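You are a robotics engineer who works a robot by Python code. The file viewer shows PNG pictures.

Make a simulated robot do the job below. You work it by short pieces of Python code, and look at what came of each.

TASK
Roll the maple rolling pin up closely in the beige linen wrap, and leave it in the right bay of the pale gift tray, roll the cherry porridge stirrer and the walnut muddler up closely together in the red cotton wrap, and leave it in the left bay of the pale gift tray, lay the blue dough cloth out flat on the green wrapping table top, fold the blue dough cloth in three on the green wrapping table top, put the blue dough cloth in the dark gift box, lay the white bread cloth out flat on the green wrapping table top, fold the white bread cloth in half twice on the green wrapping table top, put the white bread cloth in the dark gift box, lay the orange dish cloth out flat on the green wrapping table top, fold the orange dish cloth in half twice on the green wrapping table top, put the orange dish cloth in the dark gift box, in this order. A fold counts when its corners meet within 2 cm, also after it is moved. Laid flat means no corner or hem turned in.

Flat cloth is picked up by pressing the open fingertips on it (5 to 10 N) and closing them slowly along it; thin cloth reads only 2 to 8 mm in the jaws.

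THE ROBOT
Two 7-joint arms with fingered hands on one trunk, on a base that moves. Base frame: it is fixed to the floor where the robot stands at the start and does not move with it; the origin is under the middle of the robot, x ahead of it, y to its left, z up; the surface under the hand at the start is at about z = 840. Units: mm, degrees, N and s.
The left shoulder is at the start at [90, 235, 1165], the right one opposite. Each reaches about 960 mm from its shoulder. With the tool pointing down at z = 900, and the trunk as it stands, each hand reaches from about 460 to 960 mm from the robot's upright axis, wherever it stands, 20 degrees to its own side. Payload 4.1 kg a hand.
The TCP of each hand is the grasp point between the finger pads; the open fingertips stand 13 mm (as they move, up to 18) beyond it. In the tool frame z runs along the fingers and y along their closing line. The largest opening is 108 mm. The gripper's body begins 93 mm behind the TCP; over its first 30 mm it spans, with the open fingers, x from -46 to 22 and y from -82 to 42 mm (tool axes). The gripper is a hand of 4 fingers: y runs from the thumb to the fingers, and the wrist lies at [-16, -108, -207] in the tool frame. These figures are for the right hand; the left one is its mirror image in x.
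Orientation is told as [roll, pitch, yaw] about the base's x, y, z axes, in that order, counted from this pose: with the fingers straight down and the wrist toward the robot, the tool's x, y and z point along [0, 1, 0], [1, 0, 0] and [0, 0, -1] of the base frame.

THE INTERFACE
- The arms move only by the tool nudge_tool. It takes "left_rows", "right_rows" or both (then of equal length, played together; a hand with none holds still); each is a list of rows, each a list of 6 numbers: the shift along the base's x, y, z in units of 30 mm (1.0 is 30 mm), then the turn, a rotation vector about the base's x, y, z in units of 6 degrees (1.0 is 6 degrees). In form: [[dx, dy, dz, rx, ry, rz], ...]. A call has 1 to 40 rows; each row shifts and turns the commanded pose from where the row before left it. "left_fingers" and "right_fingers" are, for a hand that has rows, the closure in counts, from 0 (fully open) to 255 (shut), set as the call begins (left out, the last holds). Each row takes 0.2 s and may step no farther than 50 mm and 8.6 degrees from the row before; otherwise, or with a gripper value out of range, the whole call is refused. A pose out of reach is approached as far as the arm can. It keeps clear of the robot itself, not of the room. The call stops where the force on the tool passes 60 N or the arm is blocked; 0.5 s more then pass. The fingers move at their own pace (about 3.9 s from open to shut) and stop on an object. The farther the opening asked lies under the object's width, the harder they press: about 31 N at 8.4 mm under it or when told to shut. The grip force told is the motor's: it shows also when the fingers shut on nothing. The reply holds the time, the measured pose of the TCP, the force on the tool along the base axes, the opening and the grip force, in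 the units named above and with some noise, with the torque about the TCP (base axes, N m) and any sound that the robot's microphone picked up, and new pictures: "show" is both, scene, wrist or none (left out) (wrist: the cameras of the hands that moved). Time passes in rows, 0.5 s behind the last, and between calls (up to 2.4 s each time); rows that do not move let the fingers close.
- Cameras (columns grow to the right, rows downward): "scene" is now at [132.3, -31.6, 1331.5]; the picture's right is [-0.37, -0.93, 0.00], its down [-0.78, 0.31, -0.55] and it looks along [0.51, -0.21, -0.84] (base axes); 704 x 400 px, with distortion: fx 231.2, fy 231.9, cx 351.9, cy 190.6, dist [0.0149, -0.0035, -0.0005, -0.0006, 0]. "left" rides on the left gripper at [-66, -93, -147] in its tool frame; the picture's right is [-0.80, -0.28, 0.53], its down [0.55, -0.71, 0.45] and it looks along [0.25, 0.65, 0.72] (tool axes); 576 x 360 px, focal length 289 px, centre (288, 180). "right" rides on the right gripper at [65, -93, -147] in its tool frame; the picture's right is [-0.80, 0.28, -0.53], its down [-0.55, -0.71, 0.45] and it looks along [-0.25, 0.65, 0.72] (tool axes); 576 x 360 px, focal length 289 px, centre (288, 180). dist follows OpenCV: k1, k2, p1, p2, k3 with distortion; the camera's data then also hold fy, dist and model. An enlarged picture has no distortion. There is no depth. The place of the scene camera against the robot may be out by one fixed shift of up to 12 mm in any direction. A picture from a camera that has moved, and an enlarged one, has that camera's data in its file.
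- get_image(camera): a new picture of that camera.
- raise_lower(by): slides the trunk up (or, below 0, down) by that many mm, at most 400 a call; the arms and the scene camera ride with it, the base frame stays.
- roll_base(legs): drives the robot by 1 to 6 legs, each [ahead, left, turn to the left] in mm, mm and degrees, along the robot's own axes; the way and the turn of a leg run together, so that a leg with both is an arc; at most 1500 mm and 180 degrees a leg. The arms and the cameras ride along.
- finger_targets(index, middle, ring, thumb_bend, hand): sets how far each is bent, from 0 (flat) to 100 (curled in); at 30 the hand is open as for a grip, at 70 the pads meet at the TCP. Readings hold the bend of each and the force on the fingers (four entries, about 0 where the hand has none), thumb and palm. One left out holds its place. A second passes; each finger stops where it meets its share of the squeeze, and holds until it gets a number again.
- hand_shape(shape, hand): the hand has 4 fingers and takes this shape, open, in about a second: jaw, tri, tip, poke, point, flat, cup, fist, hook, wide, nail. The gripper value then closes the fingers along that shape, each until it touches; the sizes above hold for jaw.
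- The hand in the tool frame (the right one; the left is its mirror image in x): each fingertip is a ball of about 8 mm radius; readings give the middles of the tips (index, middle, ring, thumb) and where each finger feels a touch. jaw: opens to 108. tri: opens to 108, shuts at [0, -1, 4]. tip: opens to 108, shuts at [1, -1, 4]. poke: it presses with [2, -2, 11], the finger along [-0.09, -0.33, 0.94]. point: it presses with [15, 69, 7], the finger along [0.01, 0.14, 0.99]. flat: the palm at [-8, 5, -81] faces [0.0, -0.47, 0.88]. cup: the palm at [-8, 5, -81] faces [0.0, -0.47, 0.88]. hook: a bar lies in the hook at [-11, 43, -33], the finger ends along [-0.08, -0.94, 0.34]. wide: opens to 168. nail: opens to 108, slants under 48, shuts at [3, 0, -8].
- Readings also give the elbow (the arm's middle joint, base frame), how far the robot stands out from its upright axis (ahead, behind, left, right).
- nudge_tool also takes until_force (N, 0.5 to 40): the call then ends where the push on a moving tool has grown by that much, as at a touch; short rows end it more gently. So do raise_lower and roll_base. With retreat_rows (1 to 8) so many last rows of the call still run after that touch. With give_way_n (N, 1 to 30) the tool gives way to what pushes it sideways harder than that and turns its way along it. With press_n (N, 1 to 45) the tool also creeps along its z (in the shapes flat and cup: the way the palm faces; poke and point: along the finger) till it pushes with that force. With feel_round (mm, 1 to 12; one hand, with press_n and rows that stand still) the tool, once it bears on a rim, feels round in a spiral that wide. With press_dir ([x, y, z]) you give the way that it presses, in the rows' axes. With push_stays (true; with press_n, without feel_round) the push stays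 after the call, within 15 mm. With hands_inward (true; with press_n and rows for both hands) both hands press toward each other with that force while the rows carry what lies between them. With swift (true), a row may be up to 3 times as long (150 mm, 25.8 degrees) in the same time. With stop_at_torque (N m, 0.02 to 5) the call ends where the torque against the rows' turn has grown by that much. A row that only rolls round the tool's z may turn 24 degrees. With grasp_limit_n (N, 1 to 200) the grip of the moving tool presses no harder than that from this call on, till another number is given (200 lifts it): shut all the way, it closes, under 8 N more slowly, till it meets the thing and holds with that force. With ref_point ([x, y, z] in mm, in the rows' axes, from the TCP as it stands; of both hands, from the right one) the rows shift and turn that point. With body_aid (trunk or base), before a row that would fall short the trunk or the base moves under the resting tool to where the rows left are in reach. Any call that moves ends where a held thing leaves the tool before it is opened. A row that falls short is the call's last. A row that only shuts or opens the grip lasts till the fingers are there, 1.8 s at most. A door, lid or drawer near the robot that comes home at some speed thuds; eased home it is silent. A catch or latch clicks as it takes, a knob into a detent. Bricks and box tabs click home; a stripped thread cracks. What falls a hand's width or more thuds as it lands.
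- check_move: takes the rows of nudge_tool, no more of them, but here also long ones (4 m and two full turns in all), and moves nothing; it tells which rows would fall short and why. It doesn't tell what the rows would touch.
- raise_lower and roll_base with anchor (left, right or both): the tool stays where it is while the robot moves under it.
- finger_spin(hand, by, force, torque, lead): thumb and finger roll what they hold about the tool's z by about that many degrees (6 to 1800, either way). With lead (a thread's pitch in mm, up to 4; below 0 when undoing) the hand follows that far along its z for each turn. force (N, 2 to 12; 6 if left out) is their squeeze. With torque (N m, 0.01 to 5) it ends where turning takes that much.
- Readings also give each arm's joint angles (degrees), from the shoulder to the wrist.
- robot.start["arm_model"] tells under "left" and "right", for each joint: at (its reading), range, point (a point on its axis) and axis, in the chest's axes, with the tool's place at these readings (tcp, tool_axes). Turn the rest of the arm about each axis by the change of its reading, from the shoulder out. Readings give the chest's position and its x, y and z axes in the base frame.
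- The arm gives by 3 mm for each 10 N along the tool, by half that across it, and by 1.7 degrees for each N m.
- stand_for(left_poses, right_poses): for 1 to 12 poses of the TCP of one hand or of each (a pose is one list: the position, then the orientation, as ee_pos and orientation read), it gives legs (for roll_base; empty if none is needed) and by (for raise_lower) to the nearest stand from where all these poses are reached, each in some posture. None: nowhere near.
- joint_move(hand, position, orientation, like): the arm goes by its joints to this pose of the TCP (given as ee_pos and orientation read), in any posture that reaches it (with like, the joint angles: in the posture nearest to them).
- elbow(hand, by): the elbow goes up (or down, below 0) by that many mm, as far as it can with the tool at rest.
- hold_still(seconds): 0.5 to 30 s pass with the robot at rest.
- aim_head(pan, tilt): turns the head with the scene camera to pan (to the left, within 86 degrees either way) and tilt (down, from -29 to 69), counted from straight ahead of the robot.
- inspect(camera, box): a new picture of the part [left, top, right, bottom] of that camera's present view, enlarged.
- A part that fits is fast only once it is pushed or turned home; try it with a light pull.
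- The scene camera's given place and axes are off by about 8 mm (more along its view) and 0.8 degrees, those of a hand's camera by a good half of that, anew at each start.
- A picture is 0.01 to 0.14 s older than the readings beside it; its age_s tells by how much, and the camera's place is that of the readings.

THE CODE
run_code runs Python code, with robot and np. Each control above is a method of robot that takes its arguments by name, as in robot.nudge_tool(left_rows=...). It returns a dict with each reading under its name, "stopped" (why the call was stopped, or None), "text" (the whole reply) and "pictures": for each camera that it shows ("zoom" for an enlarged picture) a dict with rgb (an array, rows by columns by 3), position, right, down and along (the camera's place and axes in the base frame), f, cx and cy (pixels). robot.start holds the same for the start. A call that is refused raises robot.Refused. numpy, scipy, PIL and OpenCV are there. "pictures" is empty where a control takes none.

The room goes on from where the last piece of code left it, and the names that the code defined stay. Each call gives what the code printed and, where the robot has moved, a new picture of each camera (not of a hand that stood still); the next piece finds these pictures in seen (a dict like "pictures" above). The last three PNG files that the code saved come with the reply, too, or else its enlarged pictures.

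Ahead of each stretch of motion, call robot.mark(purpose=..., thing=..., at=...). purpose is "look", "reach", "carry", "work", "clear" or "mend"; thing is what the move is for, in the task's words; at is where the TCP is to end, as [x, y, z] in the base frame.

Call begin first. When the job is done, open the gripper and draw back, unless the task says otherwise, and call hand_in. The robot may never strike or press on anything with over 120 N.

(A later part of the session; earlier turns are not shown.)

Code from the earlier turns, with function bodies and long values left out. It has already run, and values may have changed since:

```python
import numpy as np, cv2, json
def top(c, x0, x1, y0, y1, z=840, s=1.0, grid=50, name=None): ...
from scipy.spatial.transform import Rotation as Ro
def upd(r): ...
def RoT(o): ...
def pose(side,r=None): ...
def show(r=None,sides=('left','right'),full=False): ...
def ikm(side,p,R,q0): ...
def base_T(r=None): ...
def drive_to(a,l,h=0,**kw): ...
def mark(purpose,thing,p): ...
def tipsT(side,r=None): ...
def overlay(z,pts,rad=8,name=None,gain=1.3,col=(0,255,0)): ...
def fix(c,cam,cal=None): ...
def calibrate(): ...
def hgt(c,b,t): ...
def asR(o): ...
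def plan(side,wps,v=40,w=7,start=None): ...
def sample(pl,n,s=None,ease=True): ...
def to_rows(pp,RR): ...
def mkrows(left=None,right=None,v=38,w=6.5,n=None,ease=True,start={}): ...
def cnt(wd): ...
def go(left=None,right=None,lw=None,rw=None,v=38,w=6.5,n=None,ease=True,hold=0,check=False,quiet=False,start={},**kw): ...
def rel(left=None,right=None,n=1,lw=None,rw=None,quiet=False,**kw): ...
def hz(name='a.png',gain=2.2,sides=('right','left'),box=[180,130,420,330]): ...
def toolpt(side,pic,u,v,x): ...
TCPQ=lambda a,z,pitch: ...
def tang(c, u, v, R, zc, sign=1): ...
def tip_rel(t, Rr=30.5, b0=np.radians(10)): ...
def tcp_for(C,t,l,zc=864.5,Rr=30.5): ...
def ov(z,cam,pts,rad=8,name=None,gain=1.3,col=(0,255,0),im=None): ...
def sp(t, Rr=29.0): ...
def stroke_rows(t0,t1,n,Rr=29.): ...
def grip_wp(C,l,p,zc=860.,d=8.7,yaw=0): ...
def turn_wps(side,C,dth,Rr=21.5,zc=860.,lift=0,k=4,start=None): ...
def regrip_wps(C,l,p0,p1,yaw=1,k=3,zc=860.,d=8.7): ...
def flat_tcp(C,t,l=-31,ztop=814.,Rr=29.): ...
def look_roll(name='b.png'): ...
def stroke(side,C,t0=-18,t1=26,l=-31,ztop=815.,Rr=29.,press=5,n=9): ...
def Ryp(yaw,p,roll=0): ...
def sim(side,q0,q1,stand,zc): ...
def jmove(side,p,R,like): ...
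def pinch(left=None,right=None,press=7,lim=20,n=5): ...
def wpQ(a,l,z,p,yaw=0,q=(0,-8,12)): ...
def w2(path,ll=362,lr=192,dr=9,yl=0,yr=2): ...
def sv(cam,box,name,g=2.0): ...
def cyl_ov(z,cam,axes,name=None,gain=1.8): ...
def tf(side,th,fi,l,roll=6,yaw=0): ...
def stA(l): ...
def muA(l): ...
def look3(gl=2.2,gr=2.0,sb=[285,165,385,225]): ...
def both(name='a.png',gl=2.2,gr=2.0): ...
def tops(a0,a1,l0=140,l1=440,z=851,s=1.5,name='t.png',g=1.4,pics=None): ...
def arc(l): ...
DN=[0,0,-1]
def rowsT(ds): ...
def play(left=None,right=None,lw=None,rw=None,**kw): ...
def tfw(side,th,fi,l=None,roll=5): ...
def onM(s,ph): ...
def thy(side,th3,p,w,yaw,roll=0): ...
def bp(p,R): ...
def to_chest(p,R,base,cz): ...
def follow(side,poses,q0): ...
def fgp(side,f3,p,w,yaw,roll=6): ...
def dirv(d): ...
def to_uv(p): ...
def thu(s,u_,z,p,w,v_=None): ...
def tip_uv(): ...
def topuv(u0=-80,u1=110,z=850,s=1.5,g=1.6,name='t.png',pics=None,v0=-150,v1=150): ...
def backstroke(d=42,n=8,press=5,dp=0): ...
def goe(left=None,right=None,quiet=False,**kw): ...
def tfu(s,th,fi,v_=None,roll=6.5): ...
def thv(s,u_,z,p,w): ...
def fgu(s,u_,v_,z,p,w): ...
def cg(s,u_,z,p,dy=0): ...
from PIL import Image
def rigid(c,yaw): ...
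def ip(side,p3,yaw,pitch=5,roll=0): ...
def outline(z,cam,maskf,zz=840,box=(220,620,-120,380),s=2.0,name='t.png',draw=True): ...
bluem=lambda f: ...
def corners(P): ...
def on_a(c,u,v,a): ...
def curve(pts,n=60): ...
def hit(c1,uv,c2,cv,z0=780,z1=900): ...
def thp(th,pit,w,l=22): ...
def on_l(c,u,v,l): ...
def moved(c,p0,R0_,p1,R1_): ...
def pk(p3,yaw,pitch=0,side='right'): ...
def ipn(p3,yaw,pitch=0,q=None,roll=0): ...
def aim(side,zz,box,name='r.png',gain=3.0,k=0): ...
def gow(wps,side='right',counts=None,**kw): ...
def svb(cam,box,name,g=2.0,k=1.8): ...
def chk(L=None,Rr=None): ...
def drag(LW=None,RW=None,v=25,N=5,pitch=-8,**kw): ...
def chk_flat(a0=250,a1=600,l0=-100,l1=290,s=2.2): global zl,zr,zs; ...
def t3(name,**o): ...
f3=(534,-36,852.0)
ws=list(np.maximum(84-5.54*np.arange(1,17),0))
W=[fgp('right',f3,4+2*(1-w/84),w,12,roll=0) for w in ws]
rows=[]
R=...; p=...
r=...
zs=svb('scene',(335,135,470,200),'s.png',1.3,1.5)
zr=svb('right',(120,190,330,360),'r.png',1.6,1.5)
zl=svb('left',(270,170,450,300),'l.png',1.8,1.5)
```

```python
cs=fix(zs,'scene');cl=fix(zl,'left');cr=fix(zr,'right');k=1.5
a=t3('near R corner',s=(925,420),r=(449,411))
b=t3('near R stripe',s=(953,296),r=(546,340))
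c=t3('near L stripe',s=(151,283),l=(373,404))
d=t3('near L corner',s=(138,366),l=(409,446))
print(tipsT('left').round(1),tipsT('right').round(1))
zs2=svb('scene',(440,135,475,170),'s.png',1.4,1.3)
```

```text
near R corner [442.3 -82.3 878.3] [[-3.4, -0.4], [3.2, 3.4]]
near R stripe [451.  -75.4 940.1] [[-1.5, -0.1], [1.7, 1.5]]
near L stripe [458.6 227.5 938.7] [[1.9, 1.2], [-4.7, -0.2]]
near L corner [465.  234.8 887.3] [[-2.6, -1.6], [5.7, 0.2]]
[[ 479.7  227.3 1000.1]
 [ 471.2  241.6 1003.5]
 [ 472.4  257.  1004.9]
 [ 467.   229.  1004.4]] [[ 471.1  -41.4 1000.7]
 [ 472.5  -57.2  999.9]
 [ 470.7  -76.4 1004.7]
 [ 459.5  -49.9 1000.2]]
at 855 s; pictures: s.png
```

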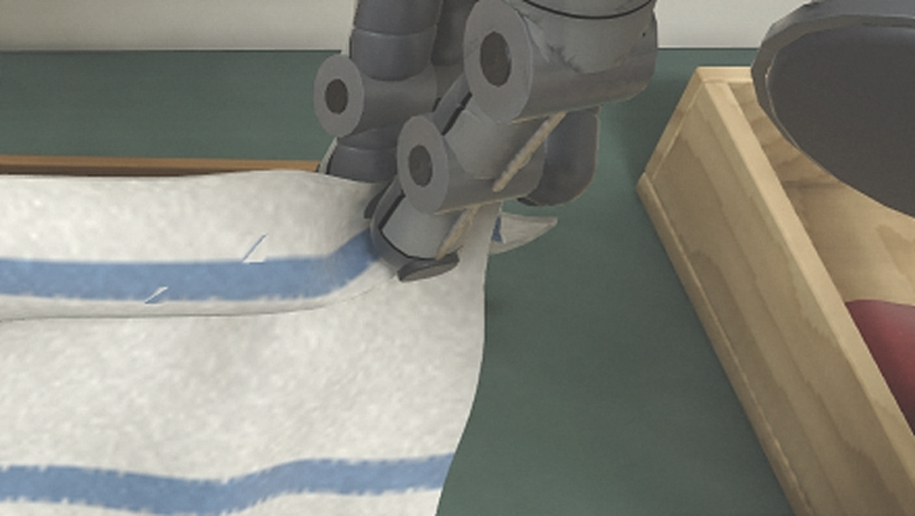

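```python
path=[(335,1000,0),(345,970,2),(385,946,8),(430,916,17),(465,888,26),(492,868,33)]
LW=[((a,229.5,z-3),Ryp(0,p)) for a,z,p in path[:-1]]+[((492,229.5,868),Ryp(0,33))]
RW=[((a,-49,z),Ryp(0,p)) for a,z,p in path]
chk(LW,RW)
```

```text
every row is in reach
at 855 s; pictures: scene
```

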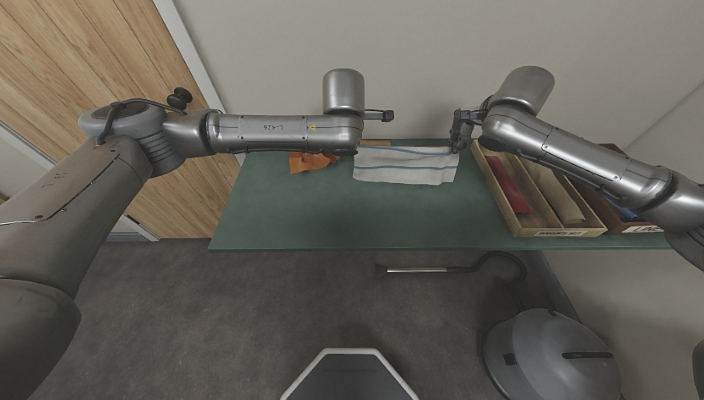

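```python
mark('work','white bread cloth',(492,229,868))
r=go(left=LW[:1],right=RW[:1],v=20,quiet=True)
zs0=svb('scene',(335,150,490,240),'s0.png',1.3,1.3)
r=go(left=LW[1:5],right=RW[1:5],v=14)
zs=svb('scene',(335,150,480,235),'s.png',1.3,1.5)
```

```text
left pos [464.8 229.3 884.7] ori [-0.1 26.  -0.3] F [-1.2 -0.9  2.1] w 0.0 gf 24.9 ff [0.1, 0.0, 0.1, 0.0, 0.0, 0.0]
right pos [465.2 -49.  888.6] ori [ 0.3 25.9  0.1] F [-0.9 -0.2  0.6] w 0.0 gf 24.9 ff [0.0, 0.1, 0.1, 0.1, 0.1, 0.0]
  | left joints allow a turn about the tool's z of: [90.0, -70.0]
  | right joints allow a turn about the tool's z of: [120.0, -90.0]
  | stops so far: 1
at 862 s; pictures: scene, right, left, s0.png, s.png
```

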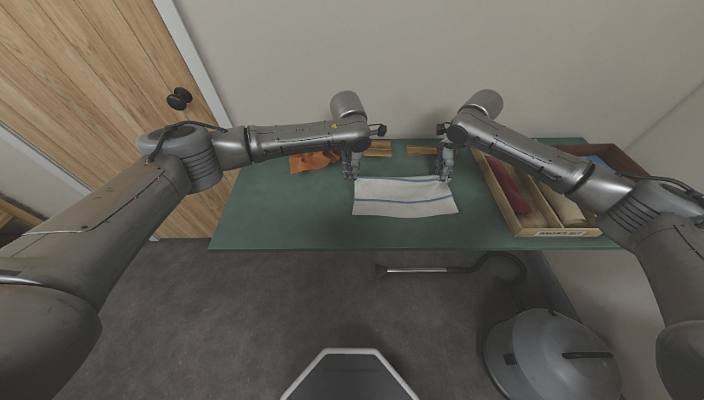

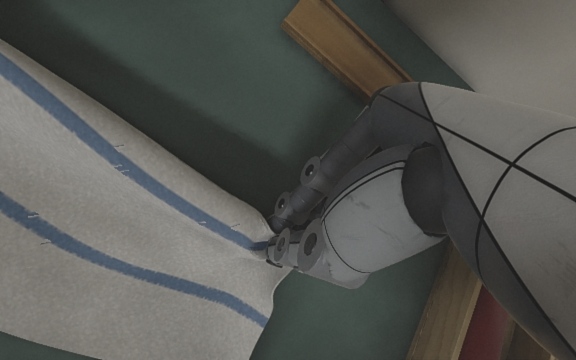

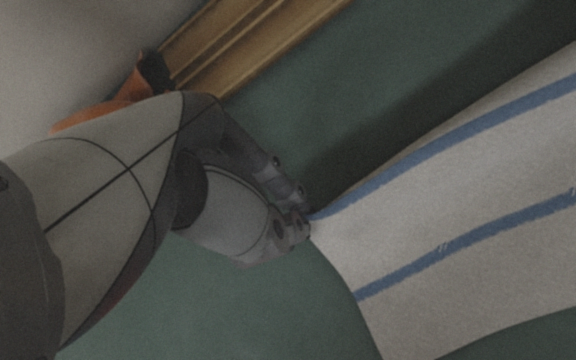

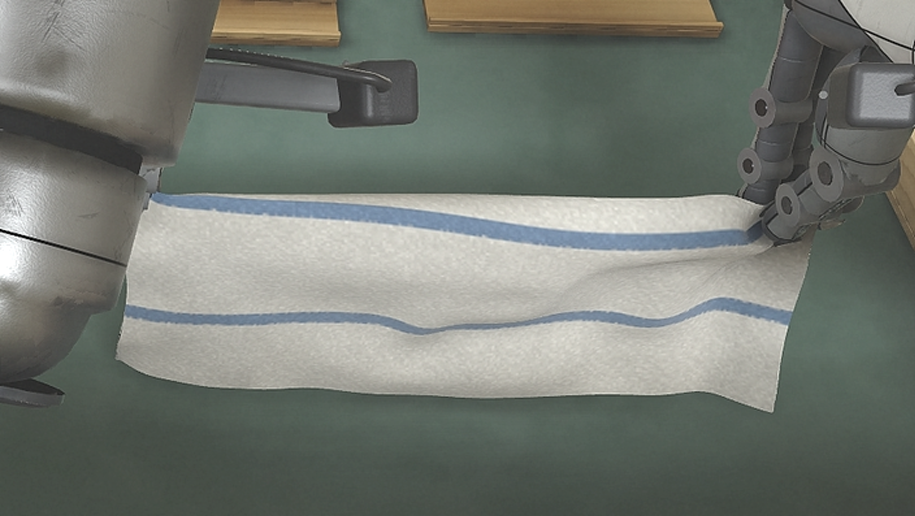

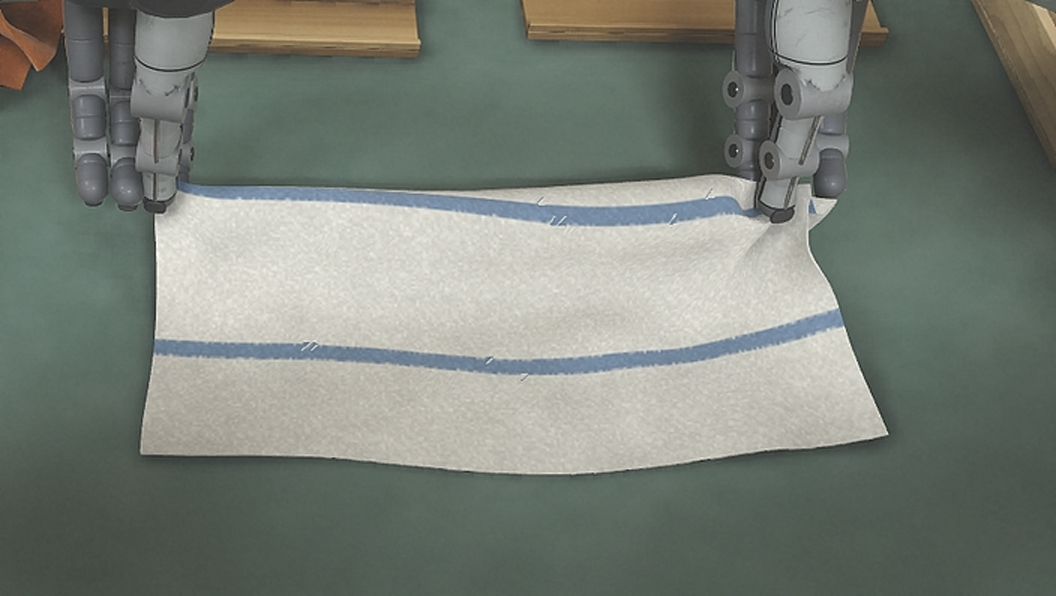

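```python
z1=sv('scene',(345,195,385,222),'s0.png',1.5)
z2=sv('scene',(432,192,468,220),'s1.png',1.5)
im=top(fix(zs,'scene'),300,560,-120,280,z=842,s=2.5,grid=10); Image.fromarray(im).save('t.png')
```

```text
at 862 s; pictures: s0.png, s1.png, t.png
```

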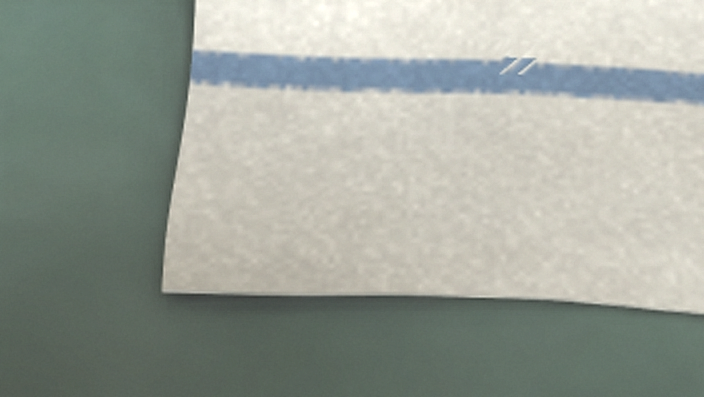

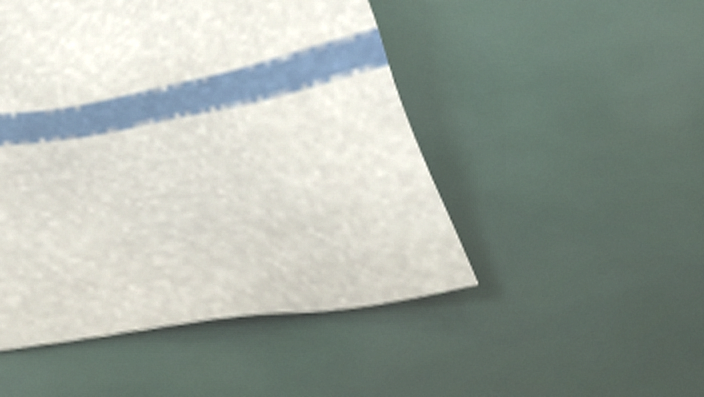

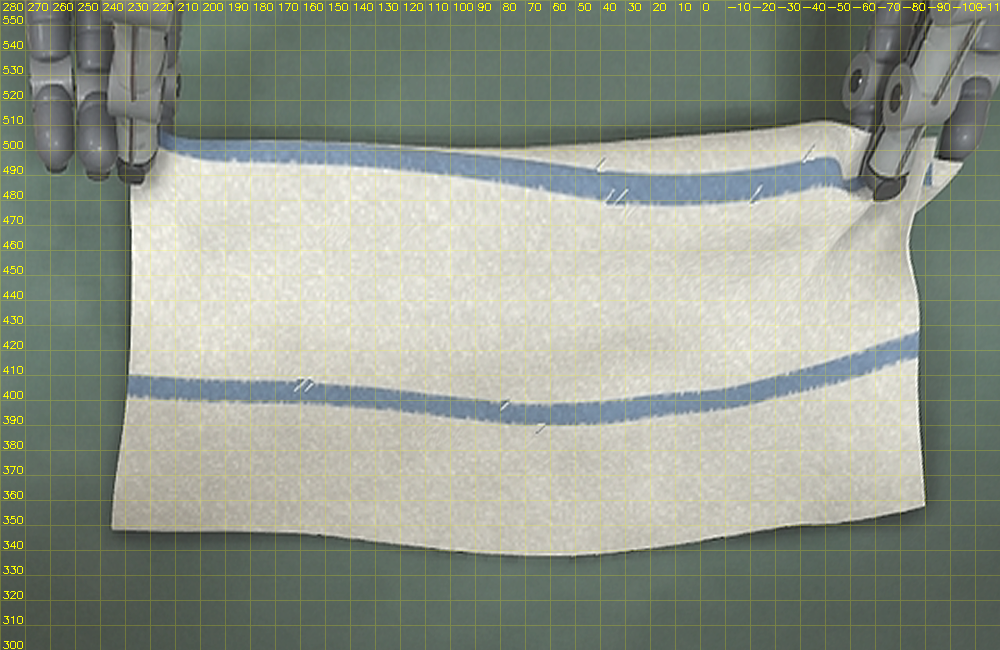

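```python
r=go(left=[((492,229.5,868),Ryp(0,33))],right=[((492,-49,868),Ryp(0,33))],v=10,quiet=True)
zs0=svb('scene',(335,150,480,235),'s0.png',1.3,1.3)
mark('clear','white bread cloth',(520,240,925))
rows=[(0,0,0),(0,0,1),(1,0,2),(4,0,2),(7,0,3),(9,0,6),(8,0,12),(2,0,16,0,-4,0),(-6,0,18,0,-6,0),(-12,0,14,0,-6,0)]
r=play(left=rows,right=rows,lw=30,rw=30); show(r)
zs=svb('scene',(335,150,480,235),'s.png',1.3,1.5)
im=top(fix(zs,'scene'),320,580,-120,280,z=842,s=2.5,grid=10); Image.fromarray(im).save('t.png')
```

```text
left pos [504.8 229.6 942.9] ori [-0.1 17.  -0. ] F [-0.4 -0.1  1. ] w 31.5 gf 0.1 ff [0.0, 0.0, 0.1, 0.1, 0.0, 0.0]
right pos [505.  -48.7 942. ] ori [ 0.1 16.9  0. ] F [ 0.6  1.1 -0.5] w 29.1 gf 0.1 ff [0.0, 0.0, 0.0, 0.1, 0.0, 0.1]
  | left joints allow a turn about the tool's z of: [100.0, -70.0]
  | right joints allow a turn about the tool's z of: [120.0, -90.0]
  | stops so far: 1
at 866 s; pictures: scene, right, left, s0.png, s.png, t.png
```

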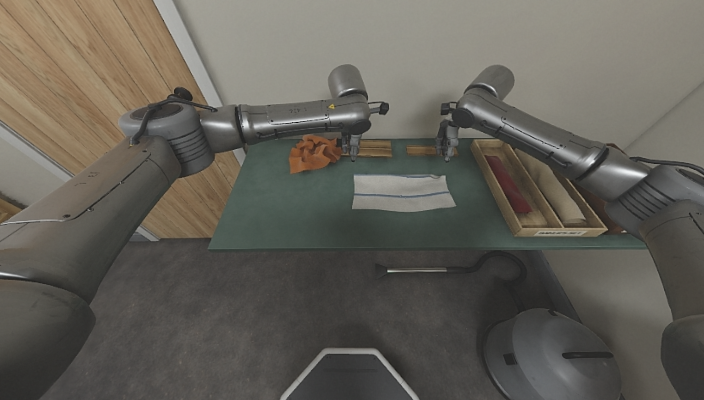

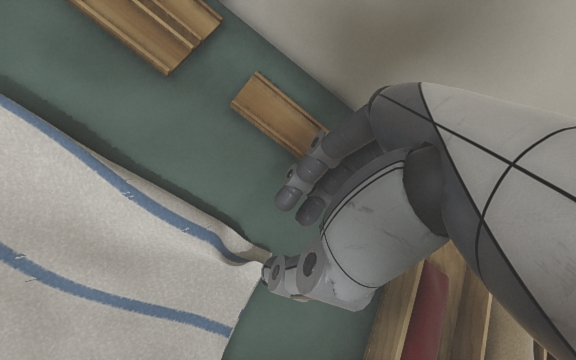

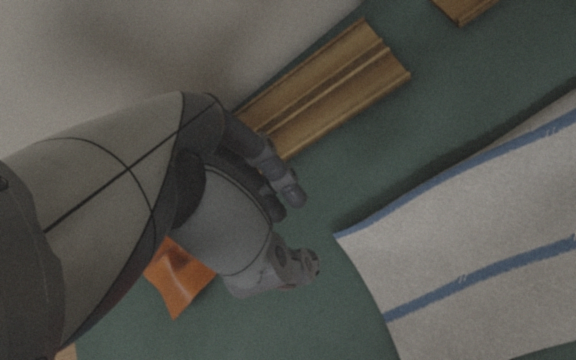

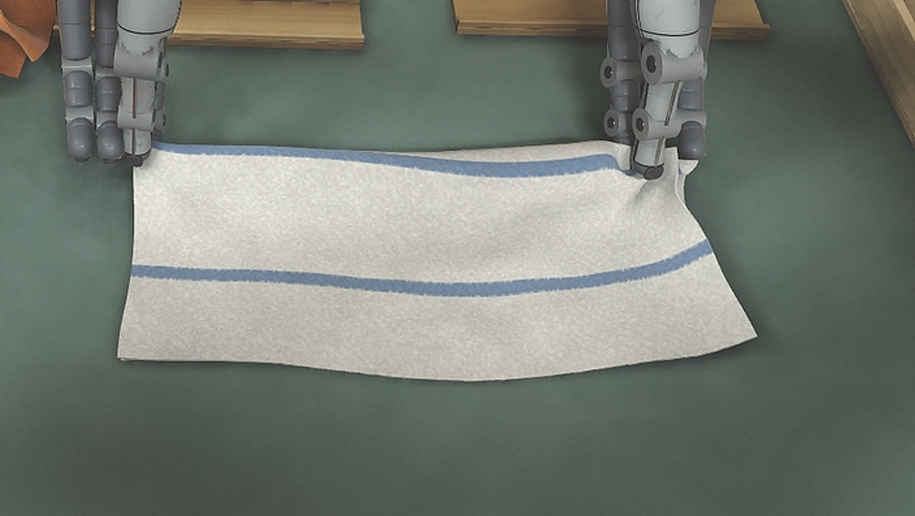

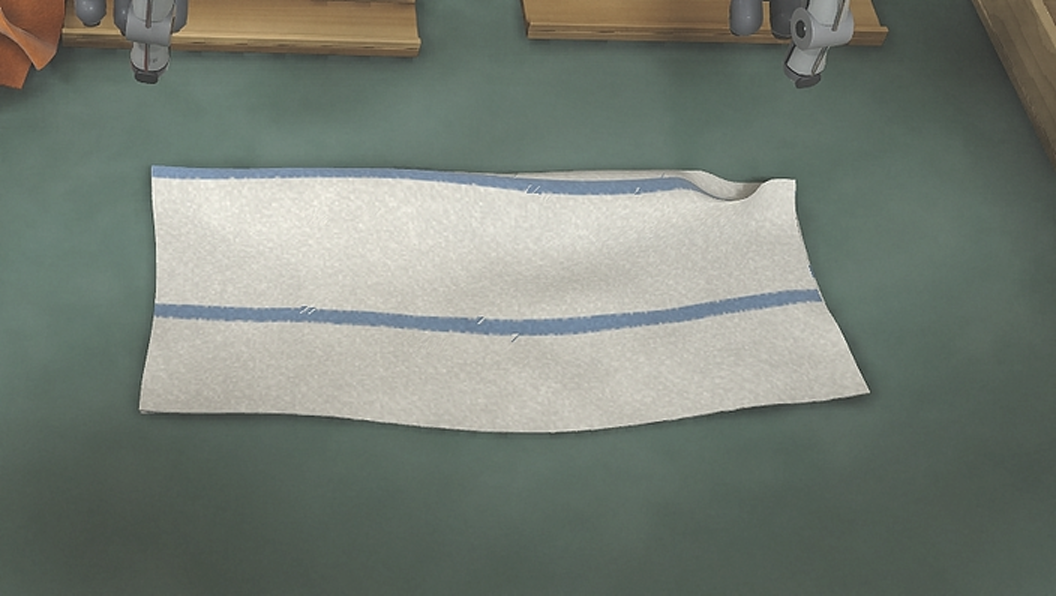

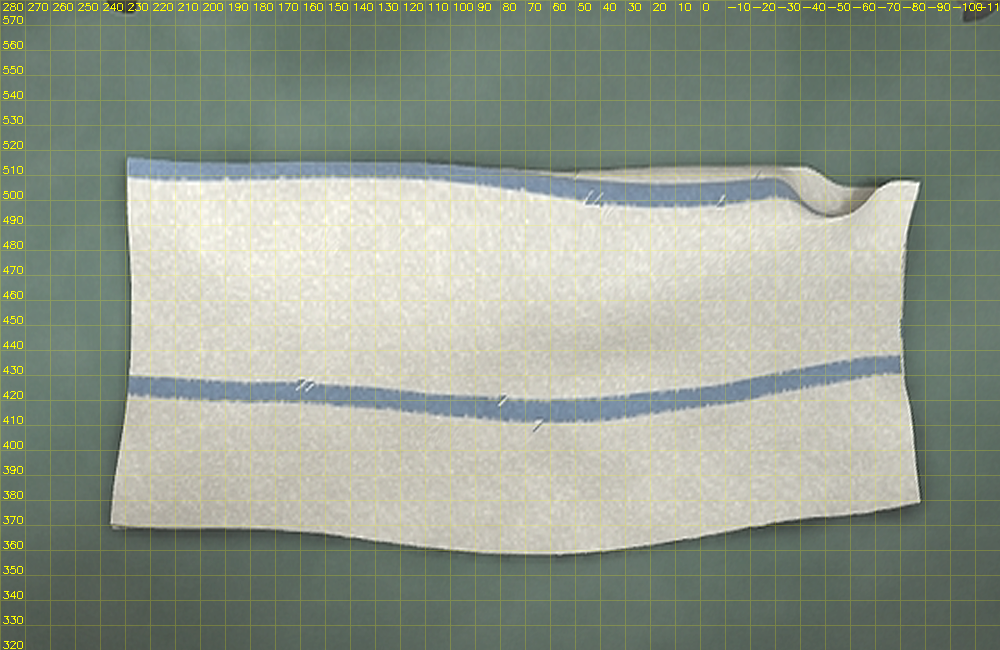

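```python
z1=sv('scene',(346,198,370,214),'s0.png',1.6)
z2=sv('scene',(432,168,468,214),'s1.png',1.5)
z3=svb('right',(190,220,300,360),'r.png',1.7,1.5)
```

```text
at 866 s; pictures: s0.png, s1.png, r.png
```

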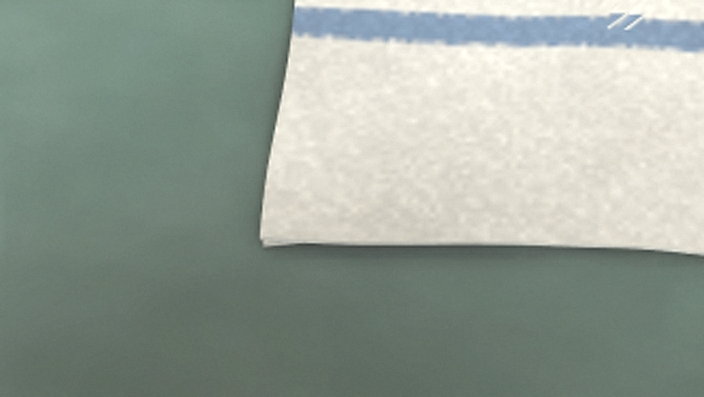

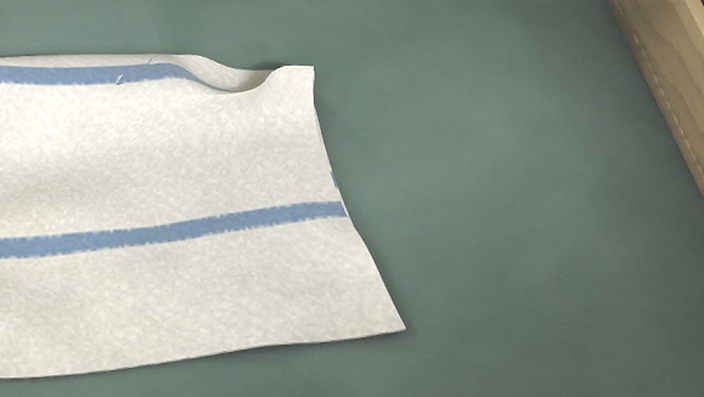

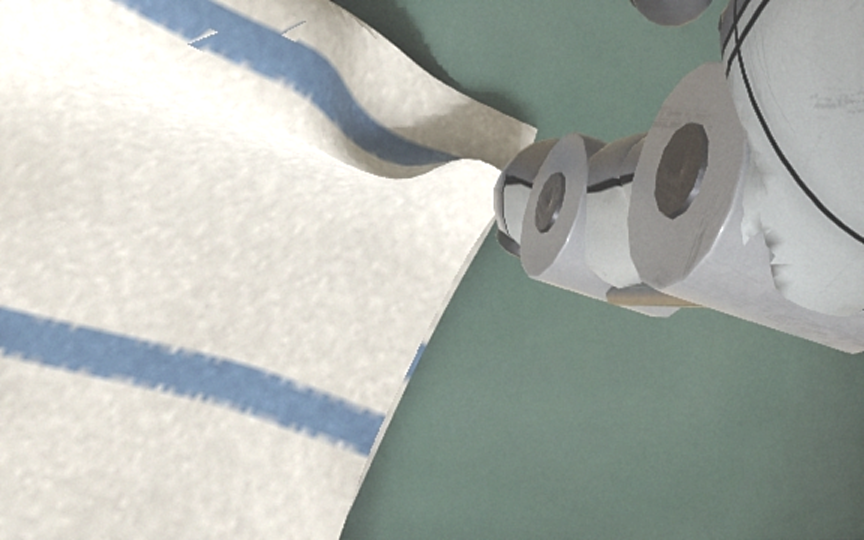

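```python
mark('mend','white bread cloth',(452,-50,853))
r=goe(left=[((410,400,965),Ryp(-15,0))],right=[((452,-50,885),Ryp(0,0))],rw=78,v=22,n=10)
print(tipsT('right').round(1))
zr=svb('right',(170,110,340,260),'r.png',1.7,1.6)
zs=svb('scene',(415,160,465,200),'s.png',1.4,1.3)
```

```text
left pos [410.9 399.7 964.9] ori [  0.    0.  -14.7] F [-0.6 -0.1  2. ] w 31.5 gf 0.0 ff [0.0, 0.0, 0.0, 0.0, 0.1, 0.0]
right pos [452.1 -50.3 885.1] ori [-0.2  0.3 -0. ] F [ 0.3 -1.  -0.3] w 78.5 gf 0.0 ff [0.0, 0.0, 0.0, 0.0, 0.0, 0.0]
  | left joints allow a turn about the tool's z of: [230.0, -100.0]
  | right joints allow a turn about the tool's z of: [110.0, -220.0]
  | stops so far: 1
[[498.4 -42.  880.4]
 [498.7 -59.9 880.6]
 [498.7 -77.3 885.7]
 [405.6 -55.4 882.4]]
at 870 s; pictures: scene, right, left, r.png, s.png
```

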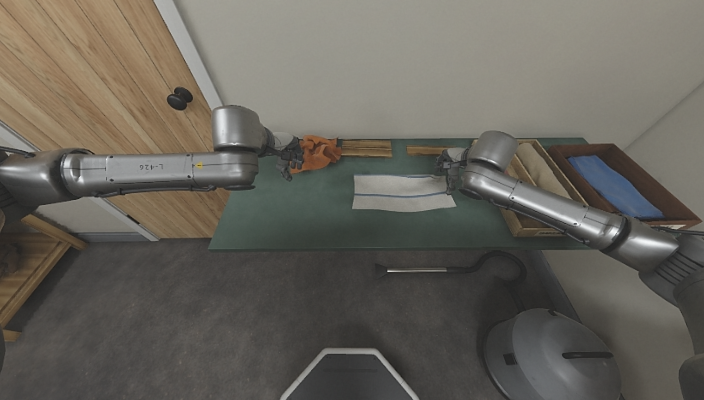

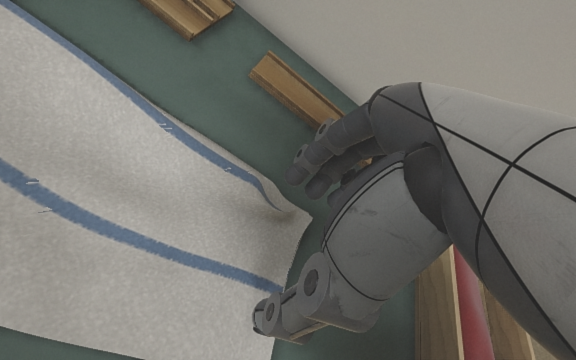

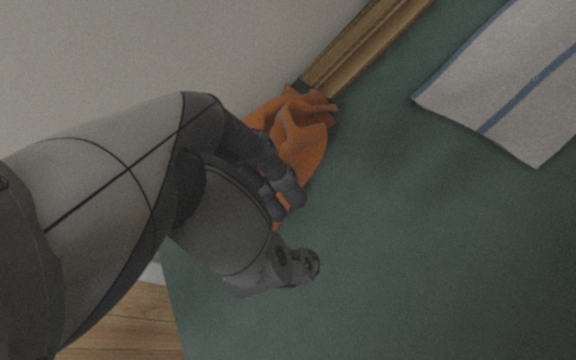

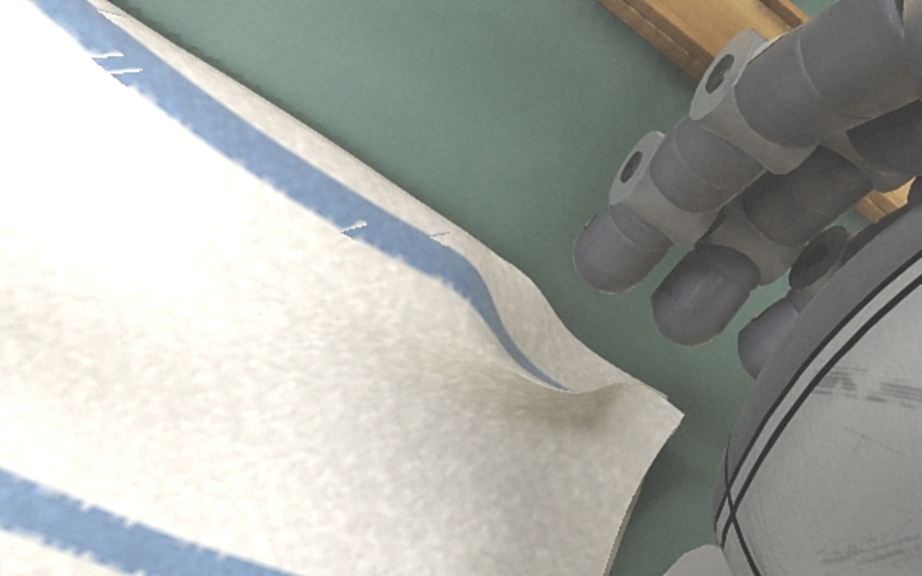

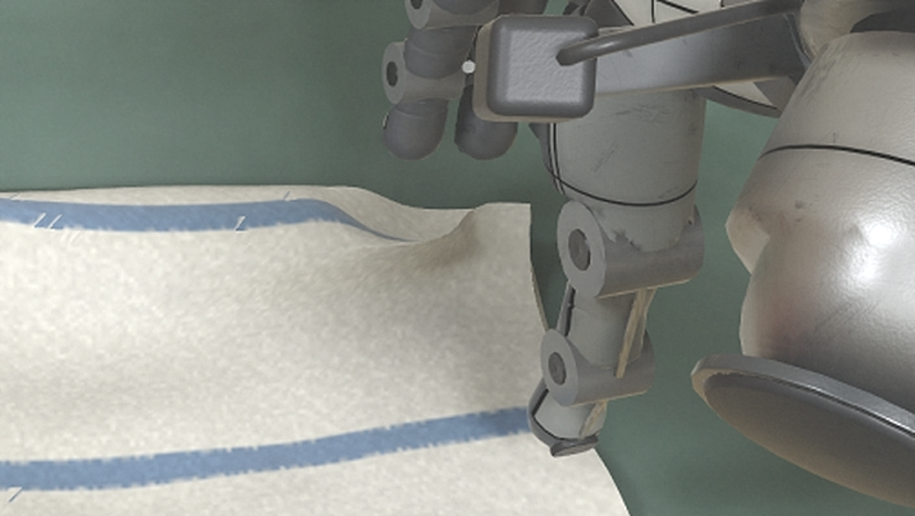

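```python
r=go(right=[((451,-48,856),Ryp(0,-1))],v=10,quiet=True)
r=rel(right=(0,0,0),n=3,press_n=6,press_dir=DN,quiet=True); show(r,['right'],full=True)
r=play(right=[(1.5,0,0)]+[(2.7,0,0)]*4+[(0,0,0)],rw=104,press_n=6,press_dir=DN); show(r,['right'],full=True)
mark('reach','white bread cloth',(436,40,930))
r=goe(right=[((464,-48,875),Ryp(0,0)),((445,10,930),Ryp(45,0))],v=[12,25])
zs=svb('scene',(335,150,480,235),'s.png',1.3,1.5)
zr=sv('right',(0,0,576,360),'r.png',1.5)
```

```text
right pos [451.  -48.  854.1] ori [ 0.3 -0.9 -0. ] F [-1.1 -1.6  5.7] w 78.3 gf 0.1 ff [0.1, 0.1, 0.0, 0.1, 0.1, 0.0]
   q [32.9, 55.3, -51.4, 109.9, 26.5, -64.3, 62.1] elbow [  72. -280. 1068.] tips [[497.5, -39.7, 850.5], [497.8, -57.6, 850.5], [497.6, -75.0, 855.4], [404.6, -53.1, 850.3]]
  | right joints allow a turn about the tool's z of: [70.0, -220.0]
  | stops so far: 1
right pos [462.3 -47.6 851.7] ori [ 0.2 -0.8 -0. ] F [-4.  -1.5  6.9] w 102.4 gf 0.0 ff [0.1, 2.4, 0.0, 0.0, 0.1, 0.0]
   q [34.0, 54.2, -51.6, 107.4, 27.2, -63.6, 61.0] elbow [  80. -274. 1066.] tips [[522.5, -37.6, 848.6], [521.0, -57.2, 848.8], [522.1, -75.8, 852.5], [399.2, -55.7, 850.1]]
  | right joints allow a turn about the tool's z of: [120.0, -210.0]
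  | stops so far: 1
right pos [445.9   9.2 926.6] ori [-0.1  0.  44.9] F [-0.2 -1.4  0.2] w 107.1 gf 0.0 ff [0.1, 0.0, 0.0, 0.1, 0.0, 0.0]
  | right joints allow a turn about the tool's z of: [150.0, -180.0]
  | stops so far: 1
at 876 s; pictures: scene, right, s.png, r.png
```

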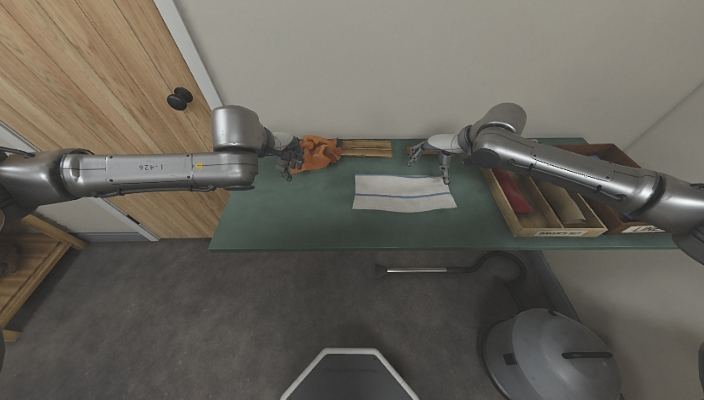

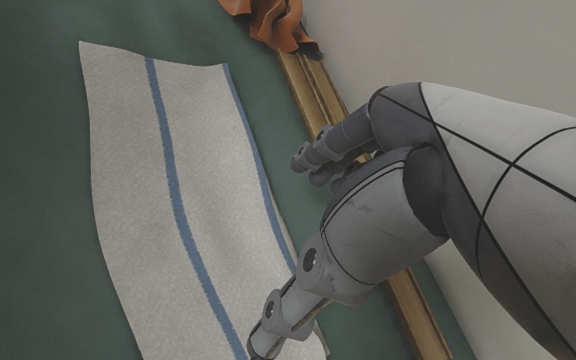

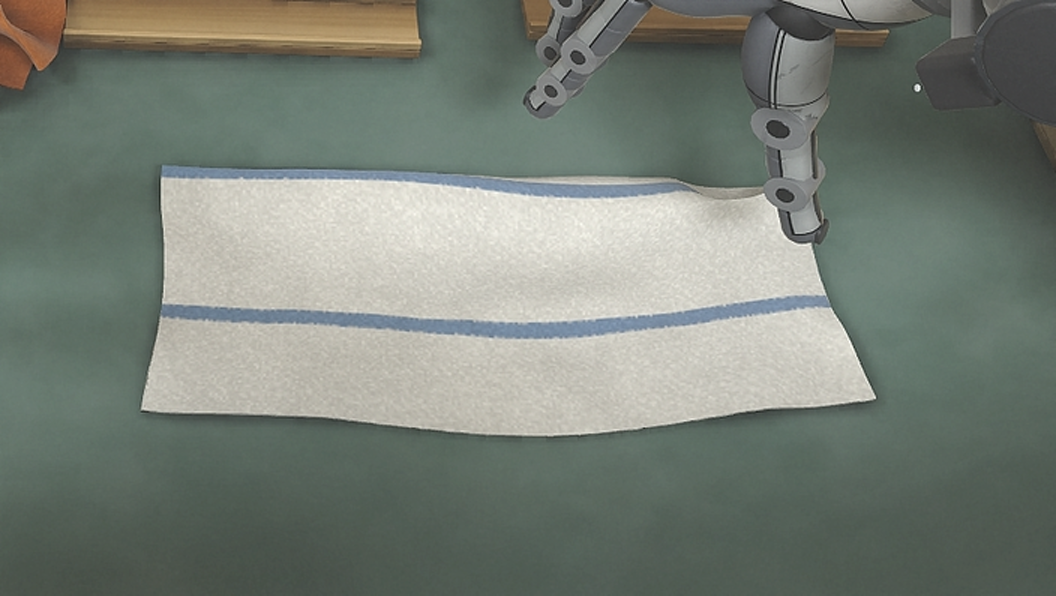

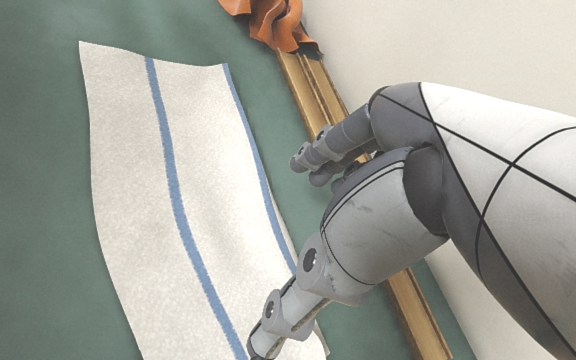

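```python
ims=[top(fix(zs,'scene'),340,540,-120,260,z=844,s=2.8,grid=10),top(fix(zr,'right'),340,540,-120,260,z=844,s=2.8,grid=10)]
Image.fromarray(np.vstack(ims)).save('t.png')
```

```text
at 876 s; pictures: t.png
```

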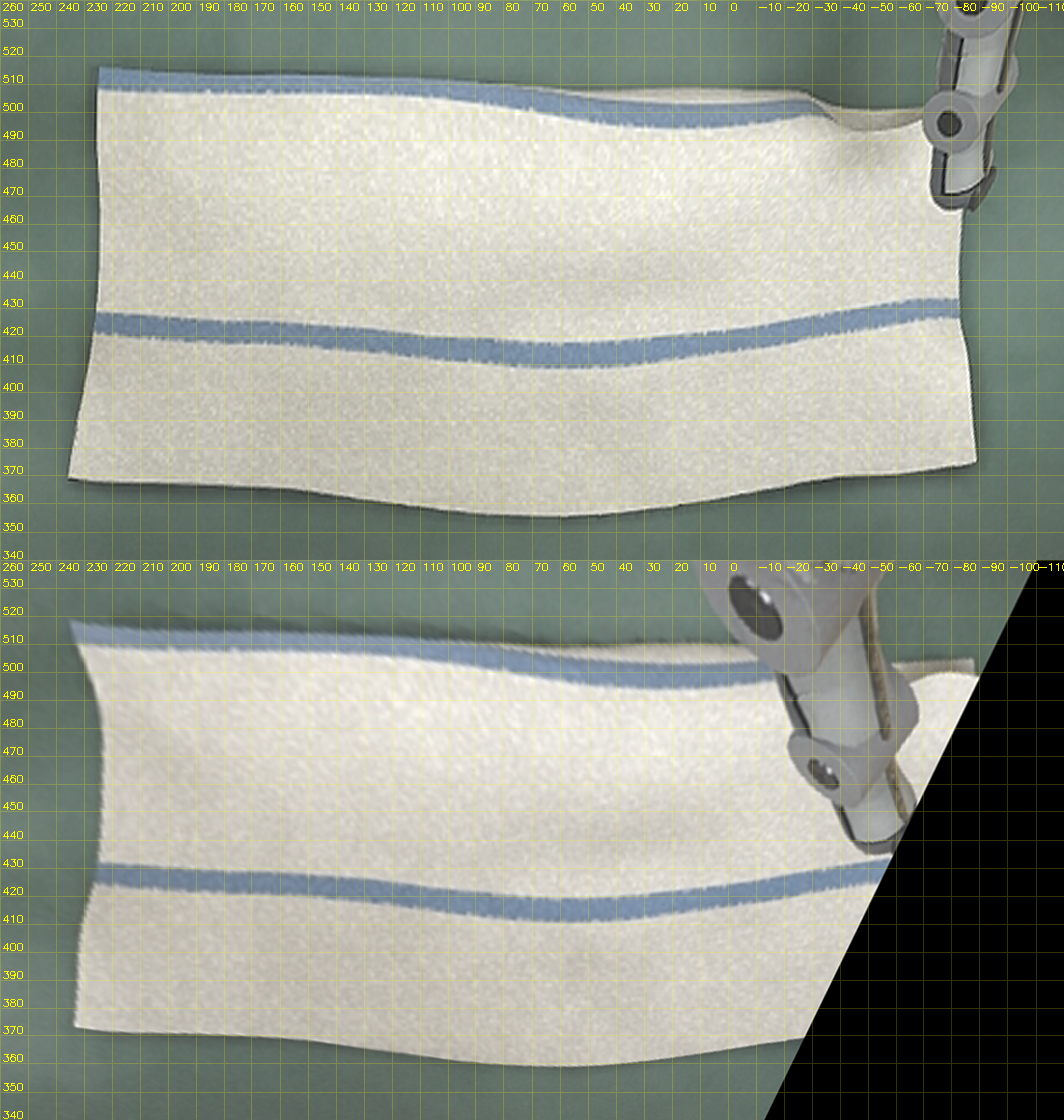

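```python
mark('work','white bread cloth',(436,71.5,852))
r=goe(right=[((438,66,895),Ryp(85,-1)),((436,71.5,855),Ryp(90,-1))],rw=102,v=[20,10],quiet=True)
r=rel(right=(0,0,0),n=4,press_n=8,press_dir=DN,quiet=True); show(r,['right'],full=True)
zl=sv('left',(280,0,576,200),'l.png',1.8)
```

```text
right pos [436.2  72.  852.6] ori [ 0.  -1.1 89.8] F [-2.6 -1.2  5.5] w 101.9 gf 0.2 ff [0.0, 0.1, 0.0, 0.1, 0.0, 0.0]
   q [52.3, 49.6, -58.1, 92.5, 98.4, -59.0, -50.0] elbow [ 167. -228. 1122.] tips [[427.3, 130.1, 847.9], [446.6, 130.0, 849.3], [464.4, 130.6, 853.6], [443.3, 13.3, 848.3]]
  | right joints allow a turn about the tool's z of: [190.0, -140.0]
  | stops so far: 1
at 880 s; pictures: scene, right, l.png
```

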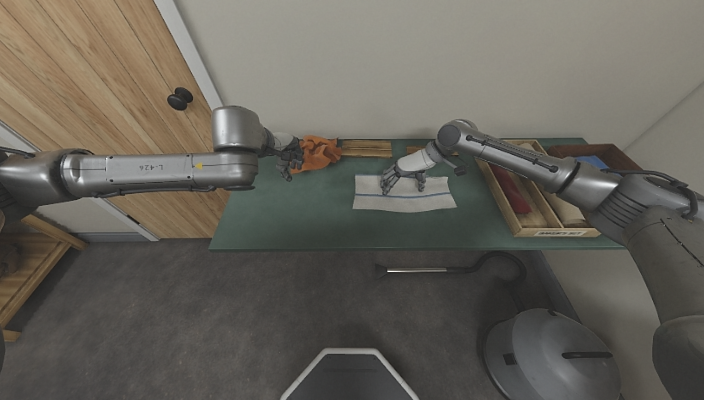

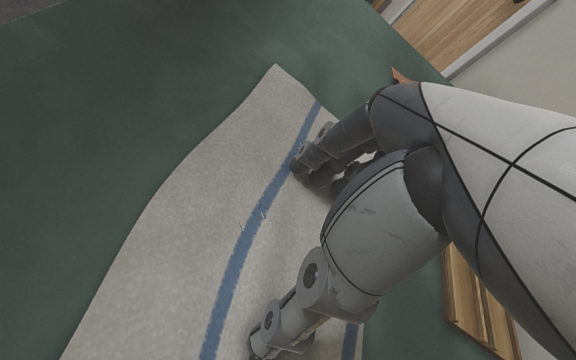

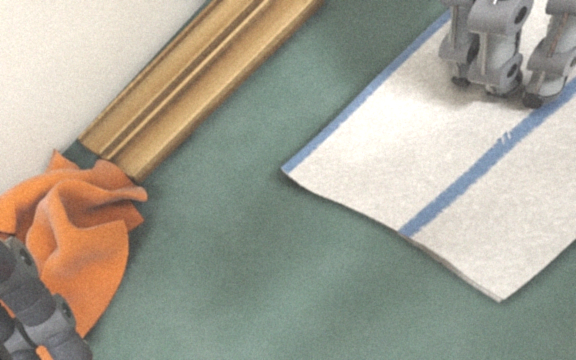

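```python
r=rel(right=(0,0,0),n=9,rw=58,press_n=8,press_dir=DN,grasp_limit_n=25,quiet=True); show(r,['right'],full=True)
zs=svb('scene',(335,150,480,235),'s.png',1.3,1.5)
im=top(fix(zs,'scene'),340,540,-120,260,z=844,s=2.8,grid=10); Image.fromarray(im).save('t.png')
```

```text
right pos [436.9  73.4 853. ] ori [ 0.  -1.1 89.9] F [-1.7  1.3  8.2] w 27.0 gf 0.6 ff [0.0, 0.0, 0.0, 0.1, 0.0, 0.0]
   q [52.4, 49.4, -58.0, 92.3, 98.4, -59.1, -50.1] elbow [ 168. -227. 1122.] tips [[428.0, 91.6, 849.2], [446.7, 93.0, 849.3], [464.3, 88.8, 851.9], [437.5, 56.2, 850.5]]
  | right joints allow a turn about the tool's z of: [190.0, -140.0]
  | stops so far: 1
at 884 s; pictures: scene, right, s.png, t.png
```

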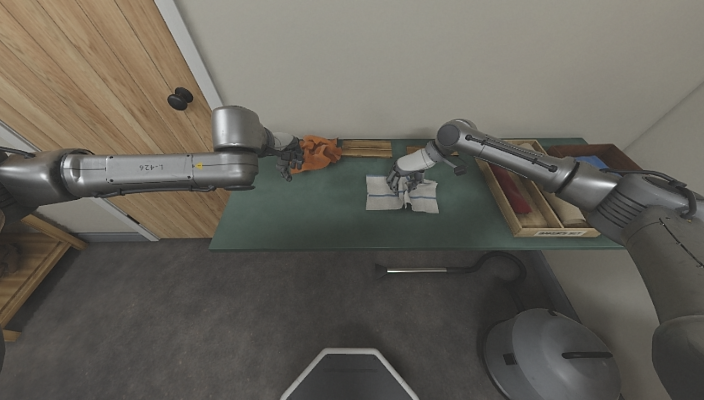

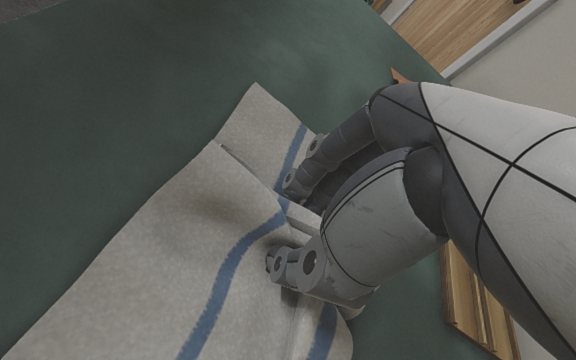

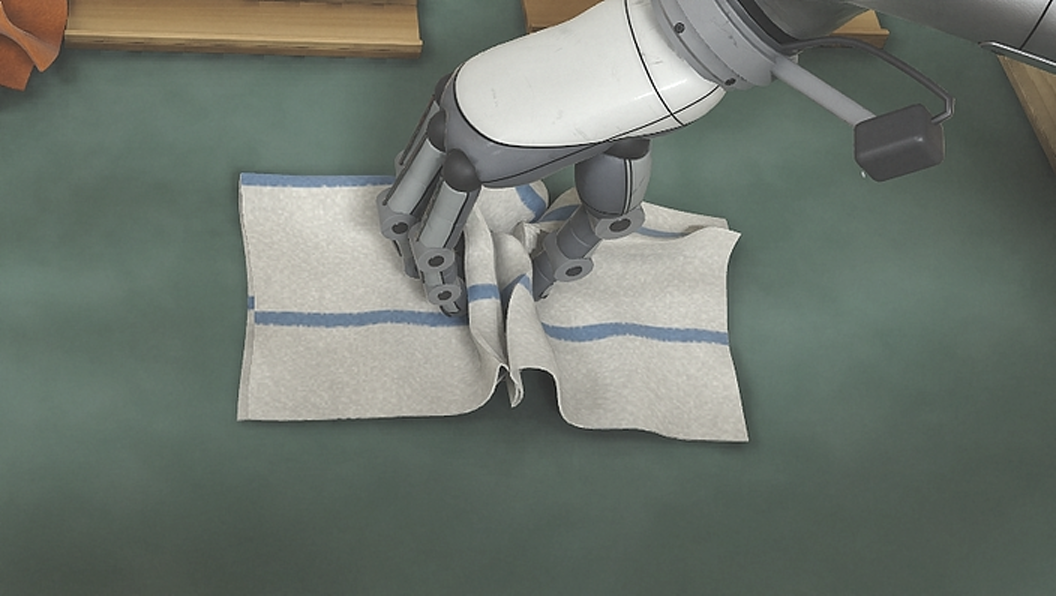

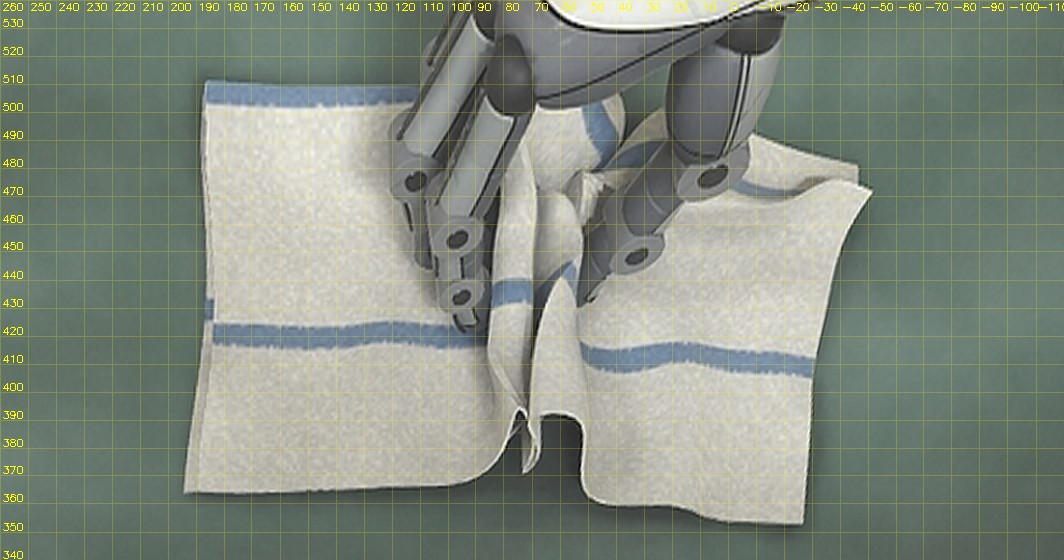

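```python
mark('mend','white bread cloth',(430,10,905))
r=rel(right=(0,-1,0),n=15,rw=108,press_n=8,press_dir=DN,quiet=True); show(r,['right'],full=True)
r=goe(right=[((436,70,880),Ryp(90,0)),((415,-50,915),Ryp(75,-6))],left=[((400,330,945),Ryp(-8,-3)),((375,215,915),Ryp(0,-6))],v=[14,28],quiet=True)
upd(robot.hand_shape(shape='point',hand='right')); r=upd(robot.hand_shape(shape='point',hand='left')); show(r,full=True)
zs=svb('scene',(335,150,480,235),'s.png',1.3,1.5)
im=top(fix(zs,'scene'),320,540,-120,260,z=844,s=2.8,grid=10); Image.fromarray(im).save('t.png')
```

```text
right pos [437.1  71.  852.8] ori [-0.2 -1.2 89.9] F [2.  0.6 8.2] w 104.0 gf 0.1 ff [0.0, 0.0, 0.0, 0.0, 0.0, 0.0]
   q [52.2, 49.7, -57.8, 92.4, 98.4, -59.1, -50.3] elbow [ 166. -229. 1122.] tips [[427.8, 132.9, 850.4], [447.7, 132.4, 848.9], [464.0, 132.6, 854.0], [443.5, 13.8, 848.8]]
  | right joints allow a turn about the tool's z of: [190.0, -140.0]
  | stops so far: 1
left pos [375.  213.7 914.4] ori [ 0.3 -5.7 -0.1] F [-0.4  1.4  2.3] w 0.0 gf 0.1 ff [0.0, 0.1, 0.0, 0.0, 0.1, 0.0]
   q [59.9, 27.9, -80.3, 117.8, 19.2, -96.9, 98.4] elbow [ 230.  570. 1087.] tips [[446.2, 199.1, 923.5], [361.5, 223.7, 970.4], [357.9, 241.0, 975.8], [407.6, 202.5, 947.8]]
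right pos [414.7 -51.5 911.1] ori [ 0.2 -6.  75. ] F [ 0.4 -0.1 -0.3] w 0.0 gf 0.0 ff [0.0, 0.0, 0.0, 0.0, 0.0, 0.0]
   q [44.0, 67.8, -48.5, 101.4, 107.0, -53.8, -47.0] elbow [  83. -317. 1167.] tips [[417.7, 17.3, 918.8], [422.3, -68.4, 971.4], [436.7, -74.9, 976.7], [411.8, -18.2, 944.6]]
  | stops so far: 1
at 894 s; pictures: scene, right, left, s.png, t.png
```

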